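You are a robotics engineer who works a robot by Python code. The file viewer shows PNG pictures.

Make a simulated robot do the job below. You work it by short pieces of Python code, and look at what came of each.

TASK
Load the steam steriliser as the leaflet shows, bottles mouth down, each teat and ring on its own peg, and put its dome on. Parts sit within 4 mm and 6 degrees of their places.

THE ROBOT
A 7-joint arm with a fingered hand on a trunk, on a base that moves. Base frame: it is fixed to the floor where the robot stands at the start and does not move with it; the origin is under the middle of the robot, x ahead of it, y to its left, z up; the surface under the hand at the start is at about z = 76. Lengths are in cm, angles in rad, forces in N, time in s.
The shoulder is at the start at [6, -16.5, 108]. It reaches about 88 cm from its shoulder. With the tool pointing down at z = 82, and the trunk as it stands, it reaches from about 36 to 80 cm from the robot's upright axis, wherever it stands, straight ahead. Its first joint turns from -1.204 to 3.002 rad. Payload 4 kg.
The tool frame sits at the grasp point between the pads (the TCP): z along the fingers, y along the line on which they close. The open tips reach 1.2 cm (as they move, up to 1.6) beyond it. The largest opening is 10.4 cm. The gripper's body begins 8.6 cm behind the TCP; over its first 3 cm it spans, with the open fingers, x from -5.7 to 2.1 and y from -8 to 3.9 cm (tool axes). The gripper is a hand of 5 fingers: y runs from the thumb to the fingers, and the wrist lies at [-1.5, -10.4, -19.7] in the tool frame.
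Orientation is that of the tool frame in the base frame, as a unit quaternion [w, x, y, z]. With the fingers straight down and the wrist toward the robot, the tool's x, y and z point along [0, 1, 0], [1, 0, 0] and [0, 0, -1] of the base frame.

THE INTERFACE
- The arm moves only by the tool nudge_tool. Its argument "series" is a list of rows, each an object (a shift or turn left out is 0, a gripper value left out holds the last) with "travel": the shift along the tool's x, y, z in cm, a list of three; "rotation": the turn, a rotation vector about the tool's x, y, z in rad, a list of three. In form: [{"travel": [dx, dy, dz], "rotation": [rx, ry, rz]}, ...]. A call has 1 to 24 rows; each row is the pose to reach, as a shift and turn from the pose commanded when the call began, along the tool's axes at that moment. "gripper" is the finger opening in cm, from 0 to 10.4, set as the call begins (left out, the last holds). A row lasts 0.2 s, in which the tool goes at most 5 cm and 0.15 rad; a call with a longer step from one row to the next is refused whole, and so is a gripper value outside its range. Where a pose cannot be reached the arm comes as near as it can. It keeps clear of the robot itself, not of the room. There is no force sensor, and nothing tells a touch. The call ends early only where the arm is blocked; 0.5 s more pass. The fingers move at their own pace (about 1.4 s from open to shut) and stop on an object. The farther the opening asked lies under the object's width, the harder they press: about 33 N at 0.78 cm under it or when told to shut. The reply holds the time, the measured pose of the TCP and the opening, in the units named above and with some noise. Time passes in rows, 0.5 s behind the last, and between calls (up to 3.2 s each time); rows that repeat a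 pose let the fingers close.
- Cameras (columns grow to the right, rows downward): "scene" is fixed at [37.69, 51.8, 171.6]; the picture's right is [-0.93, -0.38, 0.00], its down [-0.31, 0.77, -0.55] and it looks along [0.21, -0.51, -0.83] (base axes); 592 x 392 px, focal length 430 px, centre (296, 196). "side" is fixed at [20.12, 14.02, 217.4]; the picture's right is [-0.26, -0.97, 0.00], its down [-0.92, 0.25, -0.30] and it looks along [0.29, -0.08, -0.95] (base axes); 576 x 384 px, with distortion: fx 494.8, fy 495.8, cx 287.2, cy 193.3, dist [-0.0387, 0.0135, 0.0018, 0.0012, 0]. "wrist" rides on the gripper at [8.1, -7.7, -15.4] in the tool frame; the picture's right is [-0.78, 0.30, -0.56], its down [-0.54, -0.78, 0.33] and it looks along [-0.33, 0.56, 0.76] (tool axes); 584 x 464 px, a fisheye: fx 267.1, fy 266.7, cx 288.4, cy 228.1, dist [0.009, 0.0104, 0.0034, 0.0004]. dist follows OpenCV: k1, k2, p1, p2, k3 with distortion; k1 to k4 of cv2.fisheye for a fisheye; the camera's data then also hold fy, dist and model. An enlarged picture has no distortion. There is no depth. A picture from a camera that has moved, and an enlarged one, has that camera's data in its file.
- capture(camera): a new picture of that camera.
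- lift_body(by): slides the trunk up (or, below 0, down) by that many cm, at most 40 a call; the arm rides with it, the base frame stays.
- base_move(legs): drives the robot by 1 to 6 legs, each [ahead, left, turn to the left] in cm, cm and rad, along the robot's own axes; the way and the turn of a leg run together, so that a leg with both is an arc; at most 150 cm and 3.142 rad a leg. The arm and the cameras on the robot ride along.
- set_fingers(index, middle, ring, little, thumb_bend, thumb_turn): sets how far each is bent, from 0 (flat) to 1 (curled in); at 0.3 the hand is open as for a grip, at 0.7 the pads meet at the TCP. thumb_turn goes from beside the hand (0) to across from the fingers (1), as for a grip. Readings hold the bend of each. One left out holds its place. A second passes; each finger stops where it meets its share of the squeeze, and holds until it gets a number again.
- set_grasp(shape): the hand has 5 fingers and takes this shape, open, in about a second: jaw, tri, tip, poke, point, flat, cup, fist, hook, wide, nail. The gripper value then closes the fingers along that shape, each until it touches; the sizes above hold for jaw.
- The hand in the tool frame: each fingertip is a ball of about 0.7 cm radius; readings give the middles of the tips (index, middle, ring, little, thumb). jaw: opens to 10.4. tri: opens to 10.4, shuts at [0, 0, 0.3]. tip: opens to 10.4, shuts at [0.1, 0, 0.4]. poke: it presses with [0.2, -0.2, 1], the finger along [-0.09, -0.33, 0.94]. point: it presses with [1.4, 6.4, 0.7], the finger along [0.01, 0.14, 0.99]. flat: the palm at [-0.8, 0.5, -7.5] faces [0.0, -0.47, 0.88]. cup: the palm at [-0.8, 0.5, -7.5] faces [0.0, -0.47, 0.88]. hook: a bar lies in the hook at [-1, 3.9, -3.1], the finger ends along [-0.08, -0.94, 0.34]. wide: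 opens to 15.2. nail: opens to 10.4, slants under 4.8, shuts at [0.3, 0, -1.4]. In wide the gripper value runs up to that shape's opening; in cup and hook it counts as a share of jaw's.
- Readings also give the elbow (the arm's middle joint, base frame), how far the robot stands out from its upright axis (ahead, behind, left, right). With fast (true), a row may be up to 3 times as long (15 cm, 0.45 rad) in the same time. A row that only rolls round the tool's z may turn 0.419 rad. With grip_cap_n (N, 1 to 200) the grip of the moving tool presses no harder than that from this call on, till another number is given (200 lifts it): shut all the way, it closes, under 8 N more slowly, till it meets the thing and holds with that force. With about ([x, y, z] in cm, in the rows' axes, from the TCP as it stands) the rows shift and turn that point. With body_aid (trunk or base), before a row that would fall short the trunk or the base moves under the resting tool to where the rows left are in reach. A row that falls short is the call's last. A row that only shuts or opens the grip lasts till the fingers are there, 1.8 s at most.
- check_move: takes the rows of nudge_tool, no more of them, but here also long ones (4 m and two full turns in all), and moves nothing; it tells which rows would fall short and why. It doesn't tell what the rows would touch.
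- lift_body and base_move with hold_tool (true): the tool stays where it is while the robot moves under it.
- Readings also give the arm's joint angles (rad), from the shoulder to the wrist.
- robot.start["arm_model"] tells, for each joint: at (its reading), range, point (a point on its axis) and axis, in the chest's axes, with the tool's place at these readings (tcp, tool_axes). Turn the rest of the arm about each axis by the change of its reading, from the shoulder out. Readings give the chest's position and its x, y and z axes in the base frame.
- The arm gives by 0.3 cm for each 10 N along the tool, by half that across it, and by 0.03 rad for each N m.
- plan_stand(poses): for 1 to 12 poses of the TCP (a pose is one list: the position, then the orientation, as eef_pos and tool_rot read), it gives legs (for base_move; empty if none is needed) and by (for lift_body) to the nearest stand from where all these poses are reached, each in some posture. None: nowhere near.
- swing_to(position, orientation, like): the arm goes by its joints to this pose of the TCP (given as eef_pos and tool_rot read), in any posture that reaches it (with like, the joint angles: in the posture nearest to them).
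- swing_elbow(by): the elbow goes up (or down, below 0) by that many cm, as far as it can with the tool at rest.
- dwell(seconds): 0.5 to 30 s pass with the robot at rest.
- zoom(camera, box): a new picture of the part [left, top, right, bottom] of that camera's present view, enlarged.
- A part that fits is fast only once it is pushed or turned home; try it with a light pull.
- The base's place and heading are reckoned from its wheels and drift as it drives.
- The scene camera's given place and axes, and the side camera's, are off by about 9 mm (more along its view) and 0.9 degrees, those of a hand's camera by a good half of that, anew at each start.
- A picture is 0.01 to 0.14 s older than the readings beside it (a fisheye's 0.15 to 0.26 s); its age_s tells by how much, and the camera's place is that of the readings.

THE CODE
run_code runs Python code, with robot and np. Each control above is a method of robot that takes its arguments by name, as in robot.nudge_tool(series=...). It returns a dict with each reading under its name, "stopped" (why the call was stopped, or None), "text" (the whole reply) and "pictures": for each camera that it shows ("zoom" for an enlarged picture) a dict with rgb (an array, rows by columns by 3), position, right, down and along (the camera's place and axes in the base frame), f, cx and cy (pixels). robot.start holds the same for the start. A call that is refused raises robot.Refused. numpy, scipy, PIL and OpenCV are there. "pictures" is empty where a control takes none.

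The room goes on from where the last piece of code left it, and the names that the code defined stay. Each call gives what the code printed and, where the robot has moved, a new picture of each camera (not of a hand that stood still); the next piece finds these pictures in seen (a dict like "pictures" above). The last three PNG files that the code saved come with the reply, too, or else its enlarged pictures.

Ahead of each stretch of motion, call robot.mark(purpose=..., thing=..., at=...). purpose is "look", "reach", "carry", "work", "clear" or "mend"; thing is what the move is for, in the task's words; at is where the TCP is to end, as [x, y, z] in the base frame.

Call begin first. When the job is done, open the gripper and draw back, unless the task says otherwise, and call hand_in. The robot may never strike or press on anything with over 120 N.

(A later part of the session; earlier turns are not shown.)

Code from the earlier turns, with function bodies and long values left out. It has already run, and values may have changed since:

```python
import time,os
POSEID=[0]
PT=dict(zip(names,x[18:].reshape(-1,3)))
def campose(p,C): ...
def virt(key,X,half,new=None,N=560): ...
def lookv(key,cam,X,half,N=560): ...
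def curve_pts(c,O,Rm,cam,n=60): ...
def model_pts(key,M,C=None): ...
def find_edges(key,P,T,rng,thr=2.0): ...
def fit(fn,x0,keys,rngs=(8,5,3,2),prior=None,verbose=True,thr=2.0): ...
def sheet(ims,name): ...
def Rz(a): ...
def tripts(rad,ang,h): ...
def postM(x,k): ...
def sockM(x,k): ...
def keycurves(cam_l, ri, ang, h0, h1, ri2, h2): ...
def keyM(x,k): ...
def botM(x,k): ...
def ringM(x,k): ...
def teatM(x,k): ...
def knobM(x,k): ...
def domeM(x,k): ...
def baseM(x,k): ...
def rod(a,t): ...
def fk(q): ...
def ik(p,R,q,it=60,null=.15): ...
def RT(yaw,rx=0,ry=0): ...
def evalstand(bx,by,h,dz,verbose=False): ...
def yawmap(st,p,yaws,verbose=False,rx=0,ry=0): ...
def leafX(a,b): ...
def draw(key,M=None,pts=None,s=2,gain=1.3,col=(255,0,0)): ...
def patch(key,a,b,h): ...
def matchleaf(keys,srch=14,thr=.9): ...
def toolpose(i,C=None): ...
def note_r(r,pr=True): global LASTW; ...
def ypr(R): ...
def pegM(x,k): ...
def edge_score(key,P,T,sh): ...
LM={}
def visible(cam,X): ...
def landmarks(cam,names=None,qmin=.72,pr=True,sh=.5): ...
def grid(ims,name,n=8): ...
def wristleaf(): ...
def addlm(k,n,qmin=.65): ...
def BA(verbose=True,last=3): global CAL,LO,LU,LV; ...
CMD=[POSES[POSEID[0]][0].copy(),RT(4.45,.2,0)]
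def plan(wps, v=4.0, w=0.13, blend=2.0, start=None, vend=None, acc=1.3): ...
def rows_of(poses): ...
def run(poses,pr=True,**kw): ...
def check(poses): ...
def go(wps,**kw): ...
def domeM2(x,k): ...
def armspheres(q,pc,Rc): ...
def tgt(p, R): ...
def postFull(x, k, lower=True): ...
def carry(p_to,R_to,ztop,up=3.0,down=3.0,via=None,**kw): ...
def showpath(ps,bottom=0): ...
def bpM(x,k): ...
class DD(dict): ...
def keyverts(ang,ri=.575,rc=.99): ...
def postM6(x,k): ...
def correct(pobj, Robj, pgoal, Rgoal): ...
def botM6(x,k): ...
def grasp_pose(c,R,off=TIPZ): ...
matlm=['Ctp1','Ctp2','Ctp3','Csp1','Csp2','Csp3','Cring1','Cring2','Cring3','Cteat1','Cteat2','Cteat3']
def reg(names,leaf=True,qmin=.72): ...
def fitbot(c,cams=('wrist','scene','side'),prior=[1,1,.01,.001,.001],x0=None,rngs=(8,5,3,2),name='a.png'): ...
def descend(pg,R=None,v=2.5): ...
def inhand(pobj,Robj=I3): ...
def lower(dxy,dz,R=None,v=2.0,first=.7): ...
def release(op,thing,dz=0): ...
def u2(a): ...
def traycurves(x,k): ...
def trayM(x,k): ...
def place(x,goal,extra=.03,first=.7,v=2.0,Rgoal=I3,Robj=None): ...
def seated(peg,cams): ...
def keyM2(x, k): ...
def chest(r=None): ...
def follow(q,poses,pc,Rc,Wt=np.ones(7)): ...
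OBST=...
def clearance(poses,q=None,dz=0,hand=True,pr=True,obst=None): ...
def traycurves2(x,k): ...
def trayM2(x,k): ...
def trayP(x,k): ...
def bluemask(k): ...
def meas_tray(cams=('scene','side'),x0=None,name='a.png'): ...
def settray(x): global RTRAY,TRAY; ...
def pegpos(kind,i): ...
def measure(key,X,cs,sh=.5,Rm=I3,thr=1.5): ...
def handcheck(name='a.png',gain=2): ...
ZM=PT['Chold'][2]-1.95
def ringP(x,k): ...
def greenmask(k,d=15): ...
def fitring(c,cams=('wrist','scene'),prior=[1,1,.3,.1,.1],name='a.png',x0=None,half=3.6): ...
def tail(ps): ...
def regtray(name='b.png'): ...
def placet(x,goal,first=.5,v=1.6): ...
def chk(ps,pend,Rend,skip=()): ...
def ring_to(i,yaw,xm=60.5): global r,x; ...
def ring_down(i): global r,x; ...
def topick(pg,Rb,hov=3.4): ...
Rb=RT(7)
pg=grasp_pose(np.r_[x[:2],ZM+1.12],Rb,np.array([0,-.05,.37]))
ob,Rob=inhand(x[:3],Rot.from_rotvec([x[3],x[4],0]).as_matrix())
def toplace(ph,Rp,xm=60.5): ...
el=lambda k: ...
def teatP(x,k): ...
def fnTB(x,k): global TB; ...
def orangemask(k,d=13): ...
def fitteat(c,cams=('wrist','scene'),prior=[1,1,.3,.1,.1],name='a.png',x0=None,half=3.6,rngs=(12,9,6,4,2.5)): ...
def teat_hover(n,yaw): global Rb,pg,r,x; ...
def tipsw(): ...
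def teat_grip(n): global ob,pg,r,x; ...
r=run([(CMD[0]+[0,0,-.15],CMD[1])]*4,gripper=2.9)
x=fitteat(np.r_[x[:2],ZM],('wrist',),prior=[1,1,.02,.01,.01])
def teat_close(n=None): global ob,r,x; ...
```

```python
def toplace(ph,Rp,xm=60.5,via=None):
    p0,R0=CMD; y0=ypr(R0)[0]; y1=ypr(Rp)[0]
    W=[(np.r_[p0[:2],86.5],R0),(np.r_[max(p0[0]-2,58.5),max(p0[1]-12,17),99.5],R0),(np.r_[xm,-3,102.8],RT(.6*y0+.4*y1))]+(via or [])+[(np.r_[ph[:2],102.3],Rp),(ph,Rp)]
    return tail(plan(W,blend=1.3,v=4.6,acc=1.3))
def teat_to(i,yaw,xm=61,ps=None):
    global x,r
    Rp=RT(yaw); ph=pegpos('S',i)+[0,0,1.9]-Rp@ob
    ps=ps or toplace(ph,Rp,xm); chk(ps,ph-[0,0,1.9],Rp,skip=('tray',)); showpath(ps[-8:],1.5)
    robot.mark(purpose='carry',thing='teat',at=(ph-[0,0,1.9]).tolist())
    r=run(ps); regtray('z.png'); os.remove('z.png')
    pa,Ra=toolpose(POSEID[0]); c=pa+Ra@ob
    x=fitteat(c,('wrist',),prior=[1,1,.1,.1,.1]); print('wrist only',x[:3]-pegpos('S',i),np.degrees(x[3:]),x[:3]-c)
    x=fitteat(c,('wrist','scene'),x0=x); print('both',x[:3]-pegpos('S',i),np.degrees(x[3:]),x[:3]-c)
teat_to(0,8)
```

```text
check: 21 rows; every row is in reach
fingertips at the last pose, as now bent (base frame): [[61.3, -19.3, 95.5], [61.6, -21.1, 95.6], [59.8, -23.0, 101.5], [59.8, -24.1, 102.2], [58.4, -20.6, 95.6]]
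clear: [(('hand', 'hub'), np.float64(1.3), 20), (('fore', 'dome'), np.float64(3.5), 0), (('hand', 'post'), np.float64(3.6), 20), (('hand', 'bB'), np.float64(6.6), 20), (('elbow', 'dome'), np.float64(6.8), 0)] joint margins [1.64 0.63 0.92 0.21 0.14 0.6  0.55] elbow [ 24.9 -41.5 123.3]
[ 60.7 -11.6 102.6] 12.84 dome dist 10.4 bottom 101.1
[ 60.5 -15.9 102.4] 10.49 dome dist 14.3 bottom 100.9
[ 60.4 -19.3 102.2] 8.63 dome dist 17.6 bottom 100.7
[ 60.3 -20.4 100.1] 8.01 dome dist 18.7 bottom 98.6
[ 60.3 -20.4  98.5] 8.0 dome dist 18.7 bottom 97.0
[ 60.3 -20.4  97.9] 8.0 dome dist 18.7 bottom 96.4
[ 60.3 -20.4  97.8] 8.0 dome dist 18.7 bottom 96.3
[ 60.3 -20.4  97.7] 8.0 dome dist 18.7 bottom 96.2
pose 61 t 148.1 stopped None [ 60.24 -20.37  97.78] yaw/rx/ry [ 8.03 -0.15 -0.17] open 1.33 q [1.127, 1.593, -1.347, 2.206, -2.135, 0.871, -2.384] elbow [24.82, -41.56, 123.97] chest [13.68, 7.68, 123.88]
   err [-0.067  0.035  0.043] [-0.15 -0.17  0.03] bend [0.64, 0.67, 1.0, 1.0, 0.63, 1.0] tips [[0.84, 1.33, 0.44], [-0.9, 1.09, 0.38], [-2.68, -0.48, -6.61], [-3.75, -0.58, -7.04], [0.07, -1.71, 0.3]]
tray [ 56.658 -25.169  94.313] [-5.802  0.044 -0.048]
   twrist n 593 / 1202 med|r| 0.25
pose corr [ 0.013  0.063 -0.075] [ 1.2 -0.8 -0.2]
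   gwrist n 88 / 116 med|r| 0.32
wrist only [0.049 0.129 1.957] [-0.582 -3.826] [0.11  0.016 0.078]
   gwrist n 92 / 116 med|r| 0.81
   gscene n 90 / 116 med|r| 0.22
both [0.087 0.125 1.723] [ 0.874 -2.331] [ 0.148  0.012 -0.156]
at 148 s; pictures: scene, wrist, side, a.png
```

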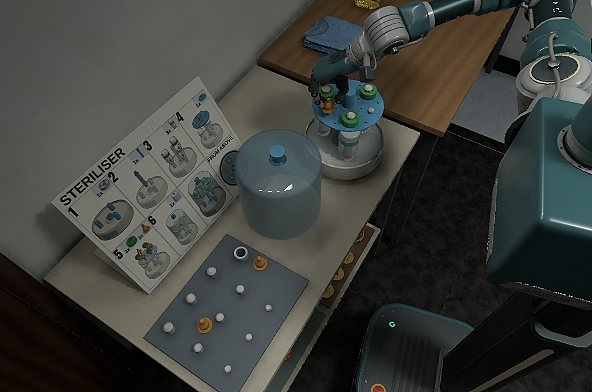

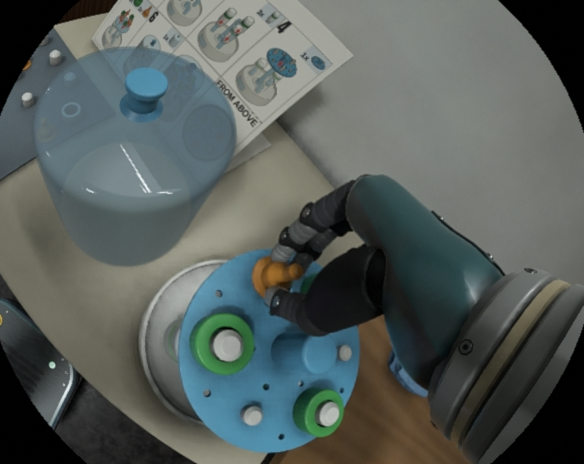

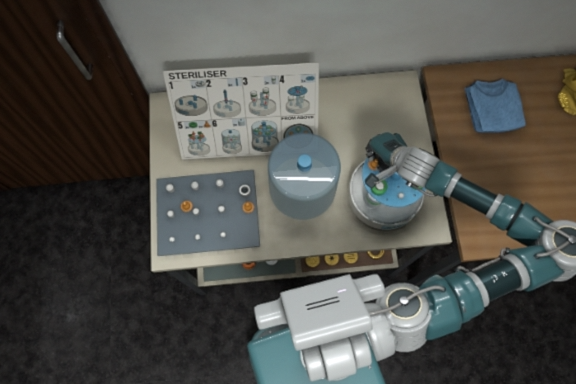

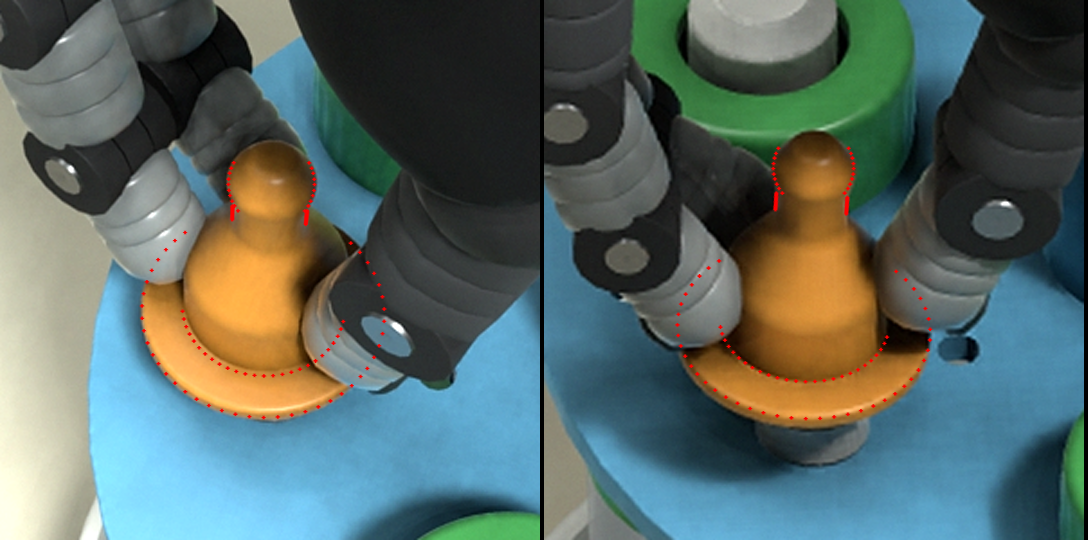

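```python
def teat_down(i,x):
    global r
    r=placet(x,pegpos('S',i)+[0,0,.05],first=.35,v=1.2)
    regtray('z.png'); os.remove('z.png')
    y=fitteat(pegpos('S',i)+[0,0,.05],('wrist','scene')); print('both',y[:3]-pegpos('S',i),np.degrees(y[3:]),'tip heights',tipsw()[:,2]-TRAY[2])
teat_down(0,np.r_[pegpos('S',0)+[.075,.125,1.82],np.radians([.3,-2.5])])
```

```text
pose 62 t 149.4 stopped None [ 60.12 -20.45  96.03] yaw/rx/ry [8.03 2.08 0.47] open 1.33 q [1.103, 1.569, -1.36, 2.173, -2.124, 0.864, -2.398] elbow [25.65, -41.51, 123.19] chest [13.68, 7.68, 123.89]
   err [-0.179  0.073  0.064] [ 0.43 -0.33  0.02] bend [0.64, 0.67, 1.0, 1.0, 0.63, 1.0] tips [[0.84, 1.33, 0.44], [-0.9, 1.09, 0.38], [-2.68, -0.48, -6.61], [-3.75, -0.58, -7.04], [0.07, -1.71, 0.3]]
tray [ 56.653 -25.159  94.319] [-5.696 -0.149  0.151]
   twrist n 521 / 1202 med|r| 0.22
pose corr [ 0.067  0.043 -0.049] [-0.4  3.9  1. ]
   gwrist n 94 / 116 med|r| 0.54
   gscene n 94 / 116 med|r| 0.28
both [-0.112 -0.027  0.002] [ 0.05  -0.446] tip heights [1.176 1.231 1.432]
at 149 s; pictures: scene, wrist, side, a.png
```

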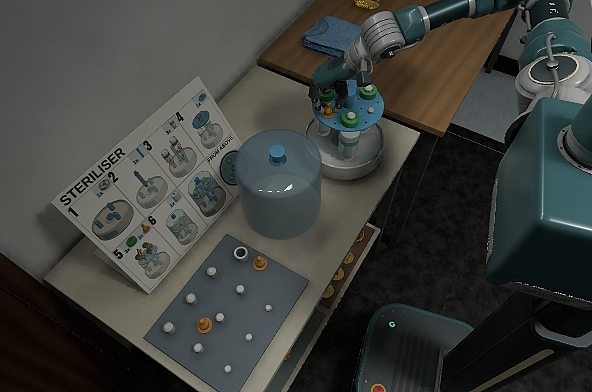

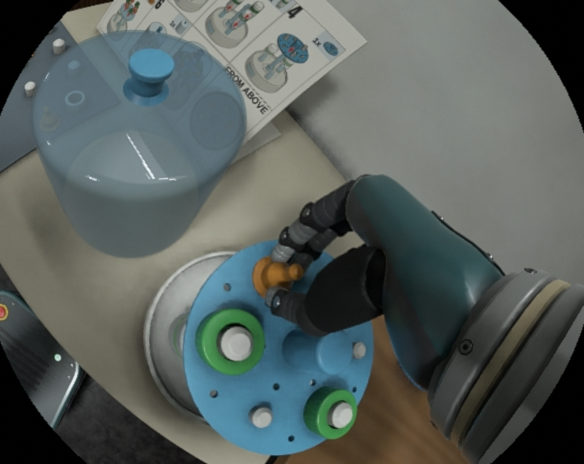

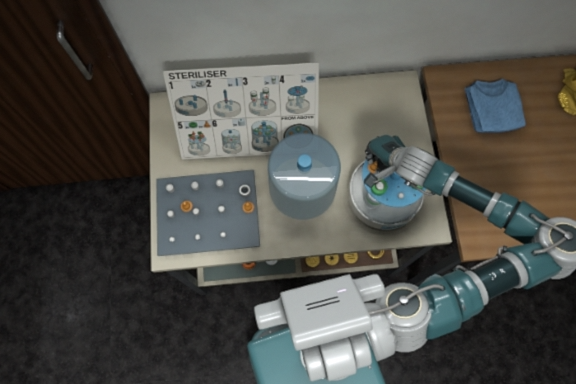

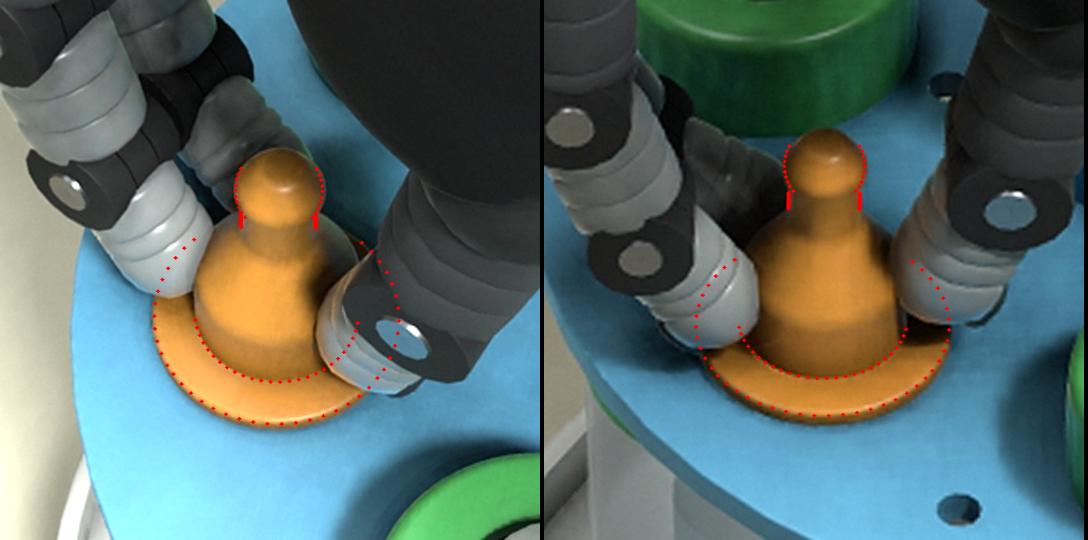

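```python
r=release(3.0,'teat'); assert r['opening']>2.7
y=fitteat(pegpos('S',0),('wrist','scene'),name='b.png'); print('placed',y[:3]-pegpos('S',0),np.degrees(y[3:]))
teat_hover('Cteat1',-2)
def teat_lower(n,h=1.27):
    global r,pg
    assert np.linalg.norm(x[:2]-PT[n][:2])<.25
    pg=grasp_pose(np.r_[x[:2],ZM+h],Rb,np.array([0,-.03,.37])); pa,Ra=toolpose(POSEID[0])
    r=run(tail(plan([(pg-(pa-CMD[0]),CMD[1])],v=1.6,acc=.8)),gripper=3.6)
    reg([m for m in matlm if m!=n],qmin=.8); h=tipsw()[:,2]-ZM; print('tip heights',h,'teat in hand',inhand(np.r_[x[:2],ZM])[0]); return h
h=teat_lower('Cteat1')
if .96<h.mean()<1.2: teat_close('Cteat1')
```

```text
released: opening 2.97 t 151.2
   gwrist n 99 / 116 med|r| 0.46
   gscene n 103 / 116 med|r| 0.27
placed [-0.132 -0.124 -0.062] [-0.466 -0.018]
check: 21 rows; every row is in reach
fingertips at the last pose, as now bent (base frame): [[70.5, 33.5, 77.8], [70.4, 31.8, 77.8], [67.4, 30.2, 83.8], [67.4, 29.0, 84.5], [65.9, 32.8, 77.9]]
clear: [(('hand', 'hub'), np.float64(2.2), 0), (('hand', 'tray'), np.float64(3.0), 0), (('hand', 'post'), np.float64(4.9), 0), (('hand', 'knob'), np.float64(5.3), 7), (('fore', 'dome'), np.float64(6.8), 20)] joint margins [1.72 0.22 0.95 0.17 0.13 0.35 0.54] elbow [ 48.1   2.2 106.5]
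pose 64 t 156.1 stopped None [68.26 32.73 81.87] yaw/rx/ry [-1.94  0.01  0.32] open 2.97 q [1.138, -0.138, -1.679, 1.121, -2.611, 1.311, -1.543] elbow [50.35, 0.82, 109.52] chest [13.84, 8.22, 123.7]
   err [-0.105  0.129  0.002] [ 0.32 -0.01  0.06] bend [0.58, 0.59, 0.95, 0.96, 0.59, 1.0] tips [[0.92, 2.2, 0.35], [-0.78, 2.2, 0.37], [-2.5, -0.62, -5.58], [-3.72, -0.75, -6.19], [0.12, -2.31, 0.23]]
leaf 32
reg 7 [0.007 0.132 0.003] [1.  0.3 0.8]
   gwrist n 108 / 116 med|r| 0.4
[0.005 0.006]
clear: [(('elbow', 'dome'), np.float64(6.8), 1), (('fore', 'dome'), np.float64(7.3), 1), (('elbow', 'knob'), np.float64(10.8), 0), (('fore', 'knob'), np.float64(11.5), 1), (('upper', 'dome'), np.float64(13.6), 1)] joint margins [1.83 0.23 0.85 0.97 0.22 0.7  1.45] elbow [ 49.2   2.2 107.8]
pose 65 t 157.5 stopped None [68.33 32.33 78.36] yaw/rx/ry [-1.94  0.09  0.24] open 3.43 q [1.087, -0.157, -1.719, 1.031, -2.642, 1.23, -1.529] elbow [49.6, 1.6, 107.9] chest [13.84, 8.23, 123.7]
   err [-0.165 -0.006  0.178] [0.24 0.08 0.06] bend [0.56, 0.56, 0.95, 0.96, 0.57, 1.0] tips [[0.91, 2.51, 0.36], [-0.83, 2.48, 0.42], [-2.5, -0.62, -5.58], [-3.72, -0.75, -6.19], [-0.05, -2.58, 0.21]]
leaf 36
reg 6 [-0.126  0.054 -0.087] [-0.8  0.3 -0.9]
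tip heights [1.364 1.298 1.52 ] teat in hand [0.213 0.158 1.726]
at 157 s; pictures: scene, wrist, side, b.png, a.png
```

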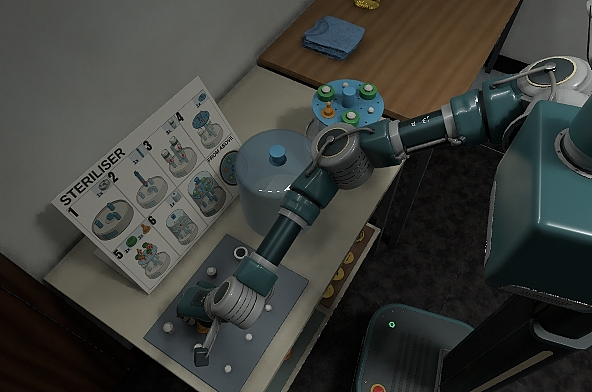

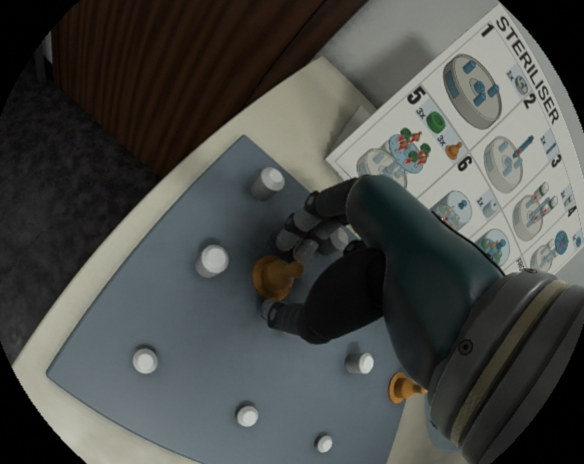

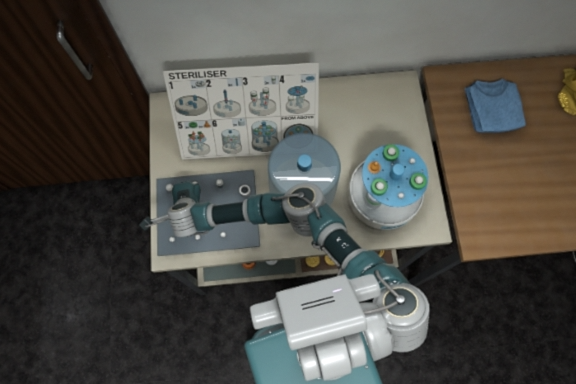

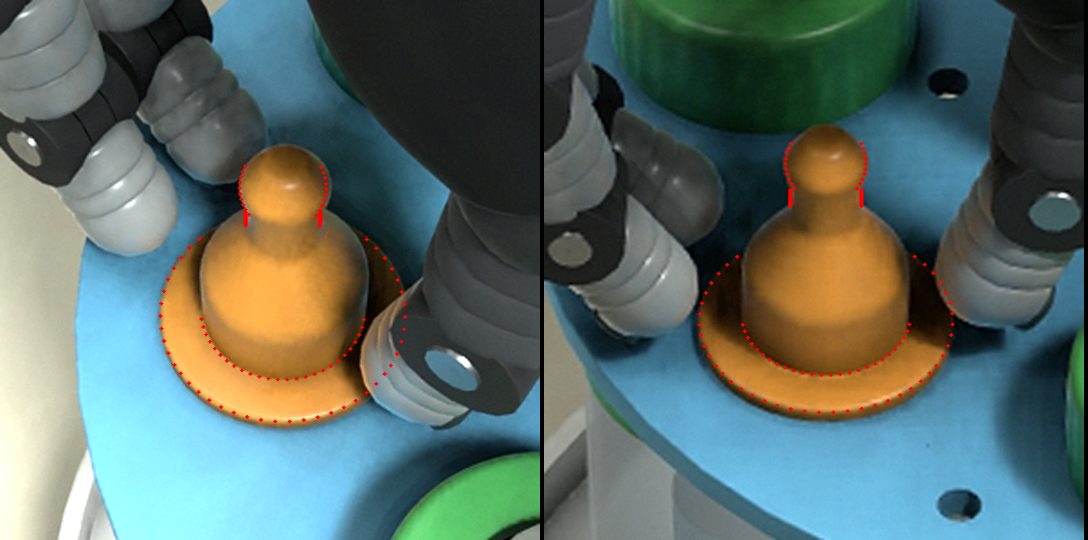

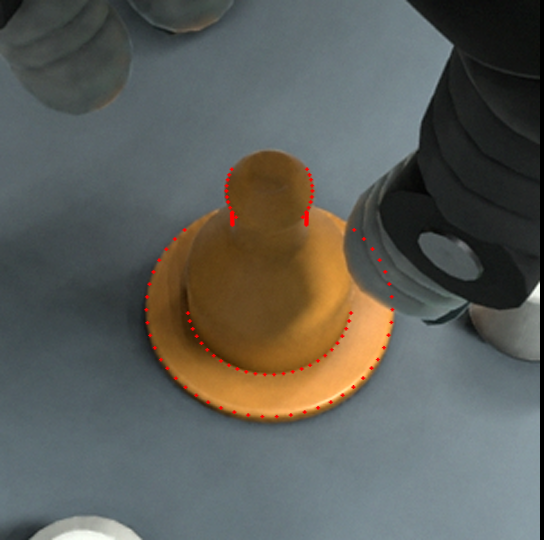

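```python
import inspect
print(OBST)
print(toolpose(POSEID[0])[0], tipsw(), ZM)
```

```text
{'dome': (array([65.385, -2.418]), 10.15, 94.8), 'knob': (array([65.385, -2.418]), 2, 98.1), 'post': (array([ 56.616, -25.187]), 1.35, 95.7), 'bA': (array([ 62.799, -25.552]), 2.55, 91.9), 'bB': (array([ 53.821, -19.633]), 2.55, 91.9), 'bC': (array([ 53.187, -30.351]), 2.55, 91.9), 'tray': (array([ 56.616, -25.187]), 8.8, 97.0), 'hub': (array([ 56.616, -25.187]), 1.6, 98.7)}
[68.204 32.384 78.273] [[70.744 33.208 77.912]
 [70.653 31.47  77.846]
 [65.624 32.425 78.068]] 76.54765173915088
at 157 s; pictures: none, as the robot has not moved
```

```python
r=run(tail(plan([(CMD[0]+[.16,.19,-.27],CMD[1])],v=.4,acc=.4)))
reg([m for m in matlm if m!='Cteat1'],qmin=.8); print('tip heights',tipsw()[:,2]-ZM,'teat in hand',inhand(np.r_[x[:2],ZM])[0])
```

```text
Traceback (most recent call last):
  File "code82", line 1, in <module>
    r=run(tail(plan([(CMD[0]+[.16,.19,-.27],CMD[1])],v=.4,acc=.4)))
          ~~~~^^^^^^^^^^^^^^^^^^^^^^^^^^^^^^^^^^^^^^^^^^^^^^^^^^^^
  File "code63", line 4, in tail
    (pa_,Ra_),(pb_,Rb_)=ps[-2],ps[-1]; v=Rot.from_matrix(Ra_@Rb_.T).as_rotvec()
                        ~~^^^^
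IndexError: list index out of range
at 157 s; pictures: none, as the robot has not moved
```

```python
d=np.array([.16,.19,-.27]); r=run([(CMD[0]+f*d,CMD[1]) for f in(.6,.95,1)])
reg([m for m in matlm if m!='Cteat1'],qmin=.8); print('tip heights',tipsw()[:,2]-ZM,'teat in hand',inhand(np.r_[x[:2],ZM])[0])
```

```text
pose 66 t 158.1 stopped None [68.48 32.54 78.04] yaw/rx/ry [-1.94  0.01  0.32] open 3.43 q [1.084, -0.168, -1.719, 1.007, -2.641, 1.218, -1.534] elbow [49.24, 1.94, 108.05] chest [13.84, 8.24, 123.71]
   err [-0.175  0.014  0.128] [ 0.32 -0.01  0.06] bend [0.56, 0.56, 0.95, 0.96, 0.57, 1.0] tips [[0.91, 2.51, 0.36], [-0.83, 2.48, 0.42], [-2.5, -0.62, -5.58], [-3.72, -0.75, -6.19], [-0.05, -2.58, 0.21]]
leaf 36
reg 6 [ 0.032 -0.004 -0.018] [-0.   0.4 -1.9]
tip heights [1.118 1.048 1.265] teat in hand [ 0.049 -0.146  1.474]
at 158 s; pictures: scene, wrist, side, 841_zoom.png, 842_zoom.png, 843_zoom.png
```

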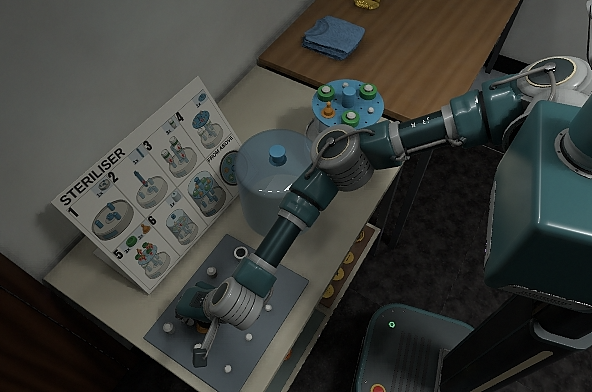

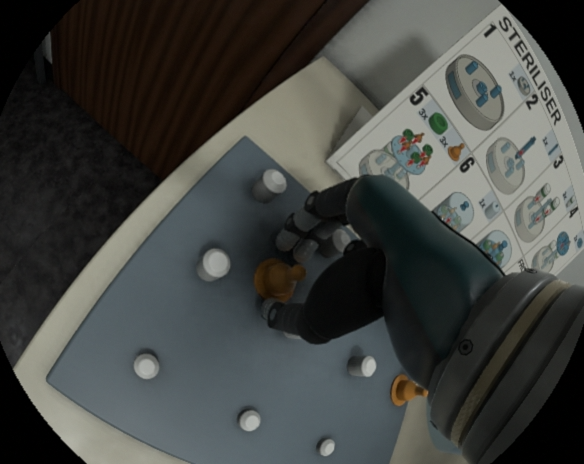

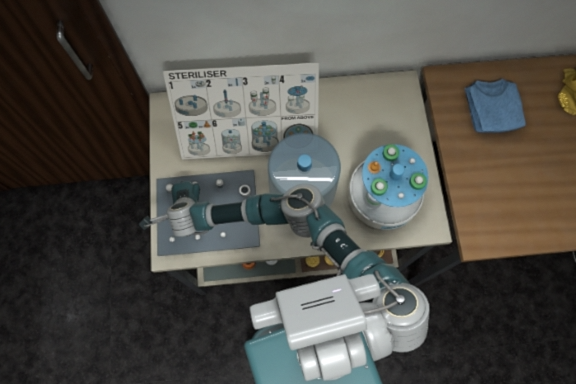

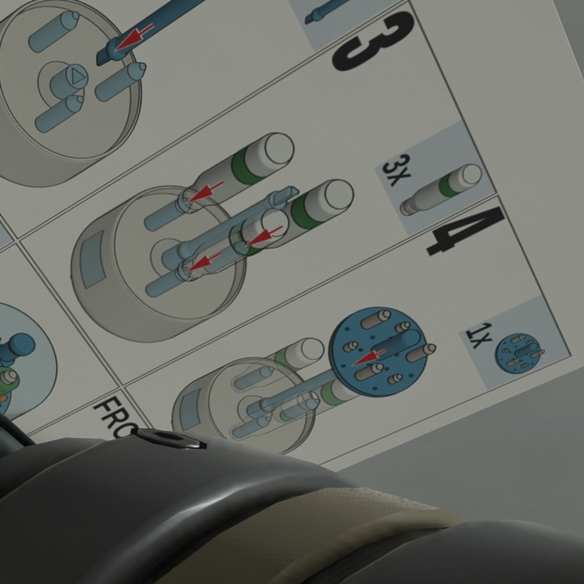

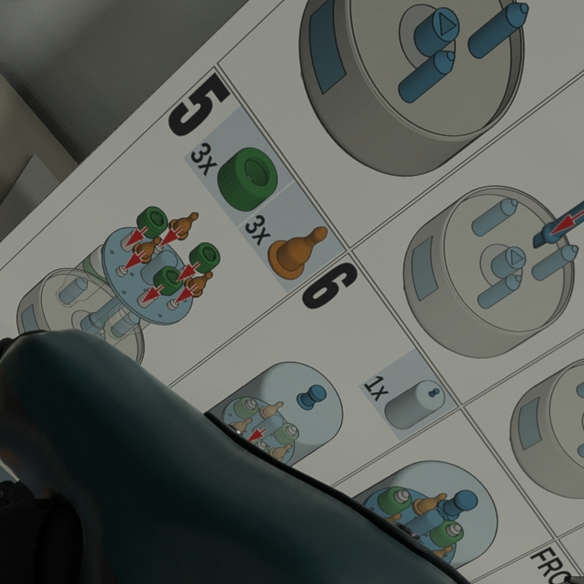

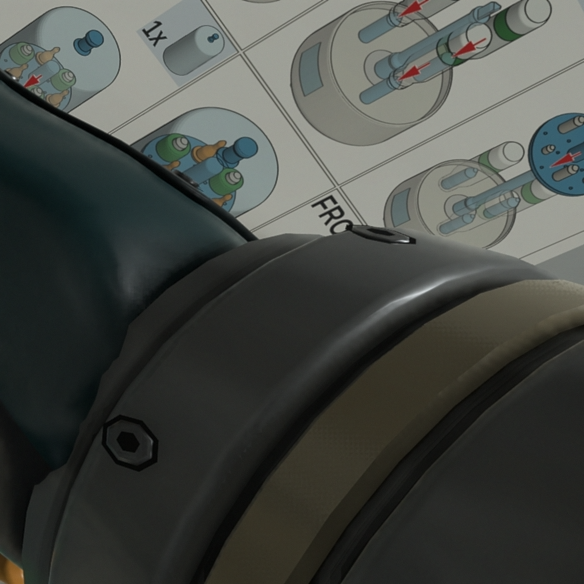

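```python
teat_close('Cteat1')
```

```text
pose 67 t 159.5 stopped None [68.46 32.52 78.07] yaw/rx/ry [-1.94  0.01  0.32] open 1.62 q [1.084, -0.168, -1.719, 1.009, -2.641, 1.218, -1.534] elbow [49.24, 1.94, 108.05] chest [13.81, 8.23, 123.7]
   err [-0.195 -0.006  0.158] [ 0.32 -0.01  0.06] bend [0.62, 0.64, 0.96, 0.97, 0.64, 1.0] tips [[0.91, 1.61, 0.56], [-0.78, 1.57, 0.44], [-2.57, -0.6, -5.73], [-3.54, -0.77, -6.3], [-0.05, -1.53, 0.29]]
leaf 36
reg 6 [ 0.072 -0.007 -0.07 ] [-0.3  0.3 -1.8]
   gwrist n 78 / 116 med|r| 0.83
[ 0.134 -0.003  0.098] [-0.749 -0.115] [ 0.073 -0.033  1.355] tip heights [0.897 1.008 1.163]
at 159 s; pictures: scene, wrist, side, a.png
```

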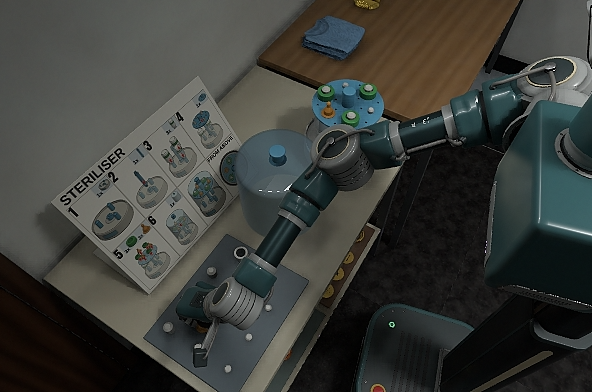

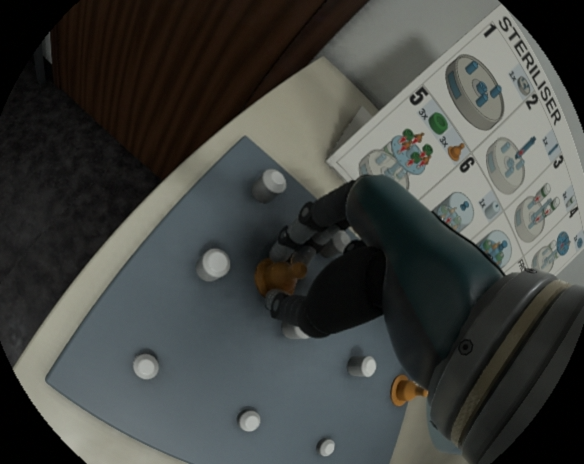

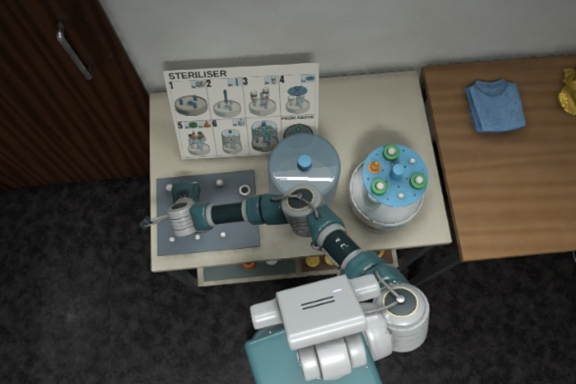

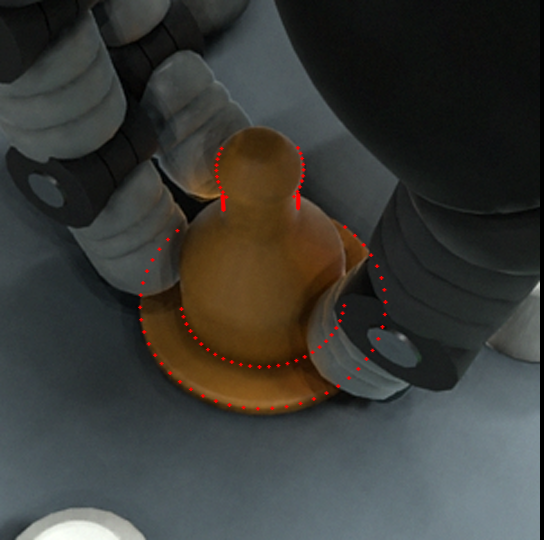

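```python
print(pegpos('S',2))
Rp=RT(-8); ph=pegpos('S',2)+[0,0,1.9]-Rp@ob
ps=toplace(ph,Rp,60.5); print(len(ps)); 
check(ps+[(ph-[0,0,1.9],Rp)]); clearance(ps); showpath(ps,1.5)
```

```text
[ 59.125 -30.632  94.327]
24
check: 25 rows; every row is in reach
fingertips at the last pose, as now bent (base frame): [[60.7, -30.0, 95.2], [60.4, -31.8, 95.3], [57.9, -33.1, 101.4], [57.7, -34.1, 102.0], [57.5, -30.5, 95.4]]
clear: [(('hand', 'tray'), np.float64(3.3), 23), (('hand', 'hub'), np.float64(3.6), 23), (('hand', 'post'), np.float64(5.9), 23), (('hand', 'knob'), np.float64(7.0), 10), (('elbow', 'dome'), np.float64(7.0), 0)] joint margins [1.58 0.24 0.86 0.16 0.24 0.36 0.59] elbow [ 19.4 -41.6 125.1]
[68.7 32.5 79.1] -2.0 dome dist 35.1 bottom 77.6
[68.7 32.5 81.4] -2.0 dome dist 35.1 bottom 79.9
[68.6 32.5 85.1] -2.0 dome dist 35.0 bottom 83.6
[68.3 30.3 88.9] -2.0 dome dist 32.9 bottom 87.4
[67.8 27.3 92.1] -2.0 dome dist 29.8 bottom 90.6
[67.3 24.3 95.4] -2.0 dome dist 26.8 bottom 93.9
[66.8 21.2 98.6] -2.01 dome dist 23.7 bottom 97.1
[ 65.8  17.2 100. ] -2.34 dome dist 19.6 bottom 98.5
[ 64.6  12.9 100.6] -2.78 dome dist 15.3 bottom 99.1
[ 63.5   8.6 101.2] -3.22 dome dist 11.1 bottom 99.7
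[ 62.4   4.3 101.8] -3.66 dome dist 7.3 bottom 100.3
[ 61.3  -0.  102.4] -4.1 dome dist 4.7 bottom 100.9
[ 60.4  -4.4 102.8] -4.59 dome dist 5.3 bottom 101.3
[ 60.2  -8.9 102.7] -5.16 dome dist 8.3 bottom 101.2
[ 60.  -13.4 102.6] -5.75 dome dist 12.2 bottom 101.1
[ 59.8 -17.8 102.5] -6.33 dome dist 16.4 bottom 101.0
[ 59.6 -22.3 102.5] -6.91 dome dist 20.7 bottom 101.0
[ 59.4 -26.5 102.4] -7.45 dome dist 24.8 bottom 100.9
[ 59.2 -29.8 102.1] -7.88 dome dist 28.1 bottom 100.6
[ 59.1 -30.7  99.9] -8.0 dome dist 29.0 bottom 98.4
[ 59.1 -30.7  98.3] -8.0 dome dist 29.0 bottom 96.8
[ 59.1 -30.7  97.8] -8.0 dome dist 29.0 bottom 96.3
[ 59.1 -30.7  97.6] -8.0 dome dist 29.0 bottom 96.1
[ 59.1 -30.7  97.6] -8.0 dome dist 29.0 bottom 96.1
at 159 s; pictures: scene, wrist, side
```

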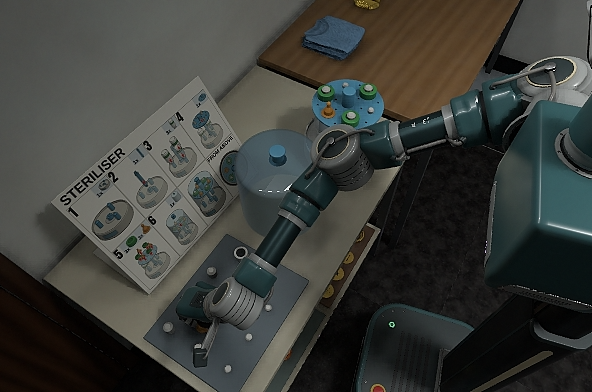

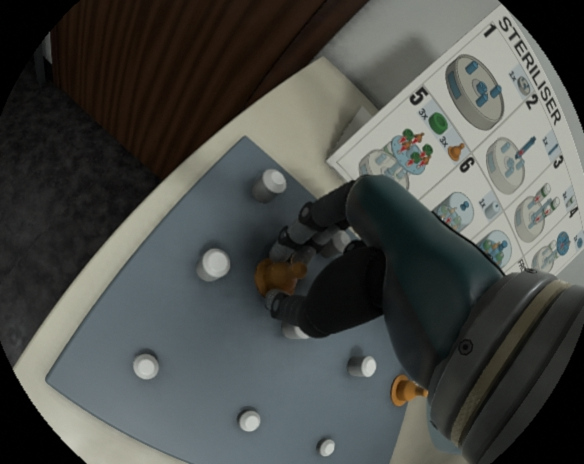

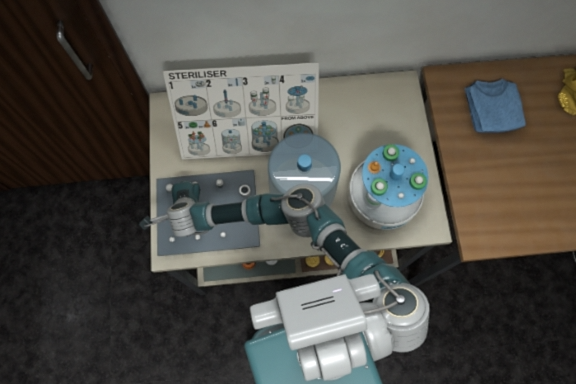

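```python
teat_to(2,-8,ps=ps)
```

```text
check: 25 rows; every row is in reach
fingertips at the last pose, as now bent (base frame): [[60.7, -30.0, 95.2], [60.4, -31.8, 95.3], [57.9, -33.1, 101.4], [57.7, -34.1, 102.0], [57.5, -30.5, 95.4]]
clear: [(('hand', 'hub'), np.float64(2.7), 24), (('hand', 'post'), np.float64(4.5), 24), (('hand', 'bC'), np.float64(6.5), 24), (('hand', 'knob'), np.float64(7.0), 10), (('elbow', 'dome'), np.float64(7.0), 0)] joint margins [1.58 0.24 0.86 0.16 0.24 0.36 0.59] elbow [ 20.  -41.6 124.9]
[ 59.6 -22.3 102.5] -6.91 dome dist 20.7 bottom 101.0
[ 59.4 -26.5 102.4] -7.45 dome dist 24.8 bottom 100.9
[ 59.2 -29.8 102.1] -7.88 dome dist 28.1 bottom 100.6
[ 59.1 -30.7  99.9] -8.0 dome dist 29.0 bottom 98.4
[ 59.1 -30.7  98.3] -8.0 dome dist 29.0 bottom 96.8
[ 59.1 -30.7  97.8] -8.0 dome dist 29.0 bottom 96.3
[ 59.1 -30.7  97.6] -8.0 dome dist 29.0 bottom 96.1
[ 59.1 -30.7  97.6] -8.0 dome dist 29.0 bottom 96.1
pose 68 t 165.4 stopped None [ 59.16 -30.77  97.59] yaw/rx/ry [-8.19 -0.14  0.33] open 1.59 q [1.244, 1.758, -1.496, 2.11, -2.119, 0.82, -2.321] elbow [19.12, -41.98, 125.36] chest [13.69, 7.58, 123.67]
   err [ 0.012 -0.061  0.008] [ 0.31 -0.18 -0.19] bend [0.64, 0.65, 1.0, 1.0, 0.65, 1.0] tips [[0.86, 1.45, 0.33], [-0.95, 1.36, 0.39], [-2.52, -0.52, -6.51], [-3.67, -0.52, -6.99], [-0.05, -1.53, 0.29]]
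tray [ 56.643 -25.172  94.314] [-5.57   0.067  0.027]
   twrist n 721 / 1202 med|r| 0.55
pose corr [-0.052  0.007  0.013] [-0.9 -0.5  2.4]
   gwrist n 88 / 116 med|r| 0.33
wrist only [ 0.028 -0.092  1.807] [-1.759 -0.222] [ 0.065 -0.053 -0.135]
   gwrist n 88 / 116 med|r| 0.4
   gscene n 83 / 116 med|r| 0.42
both [-0.016 -0.054  1.892] [-1.503  0.293] [ 0.021 -0.015 -0.05 ]
at 165 s; pictures: scene, wrist, side, a.png
```

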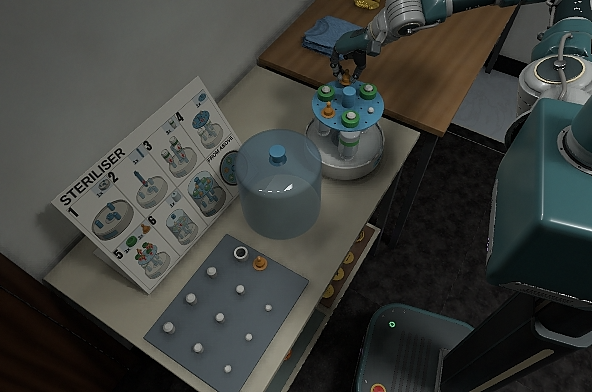

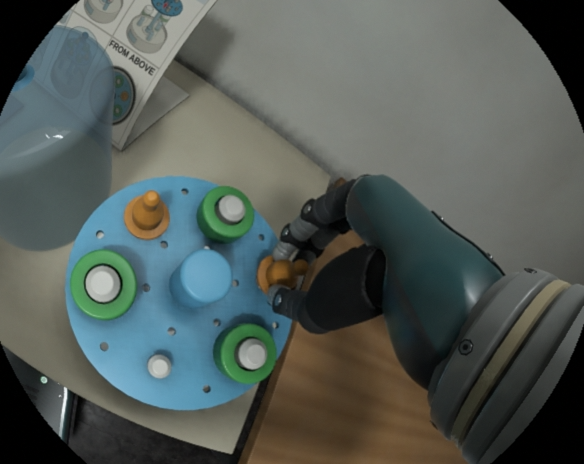

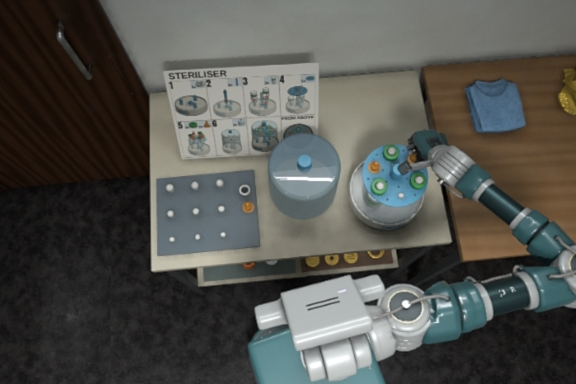

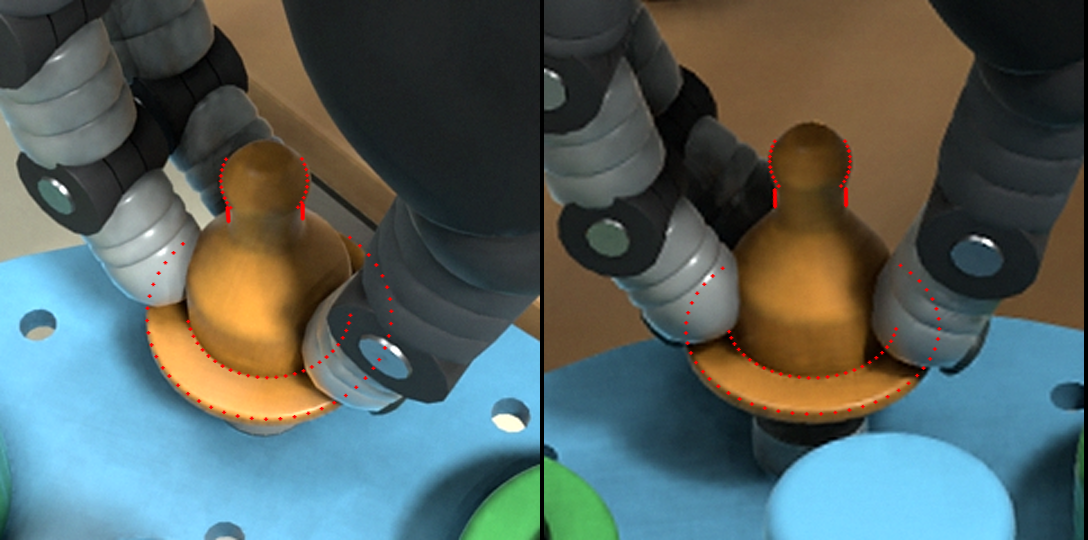

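```python
teat_down(2,x)
```

```text
pose 69 t 166.8 stopped None [ 58.89 -30.76  95.85] yaw/rx/ry [-8.19 -0.13  1.55] open 1.58 q [1.218, 1.749, -1.529, 2.091, -2.147, 0.759, -2.295] elbow [19.76, -42.04, 125.16] chest [13.69, 7.58, 123.67]
   err [-0.267 -0.066  0.113] [-0.05 -0.08 -0.19] bend [0.64, 0.64, 1.0, 1.0, 0.64, 1.0] tips [[0.96, 1.43, 0.4], [-0.89, 1.47, 0.41], [-2.5, -0.53, -6.31], [-3.71, -0.62, -6.82], [-0.16, -1.44, 0.28]]
tray [ 56.645 -25.176  94.319] [-5.764  0.288  0.202]
   twrist n 656 / 1202 med|r| 0.43
pose corr [ 0.025  0.127 -0.092] [ 3.3  2.6 -0.7]
   gwrist n 89 / 116 med|r| 0.32
   gscene n 61 / 116 med|r| 0.57
both [-0.014 -0.002  0.136] [-1.206  0.187] tip heights [1.067 1.002 1.156]
at 167 s; pictures: scene, wrist, side, a.png
```

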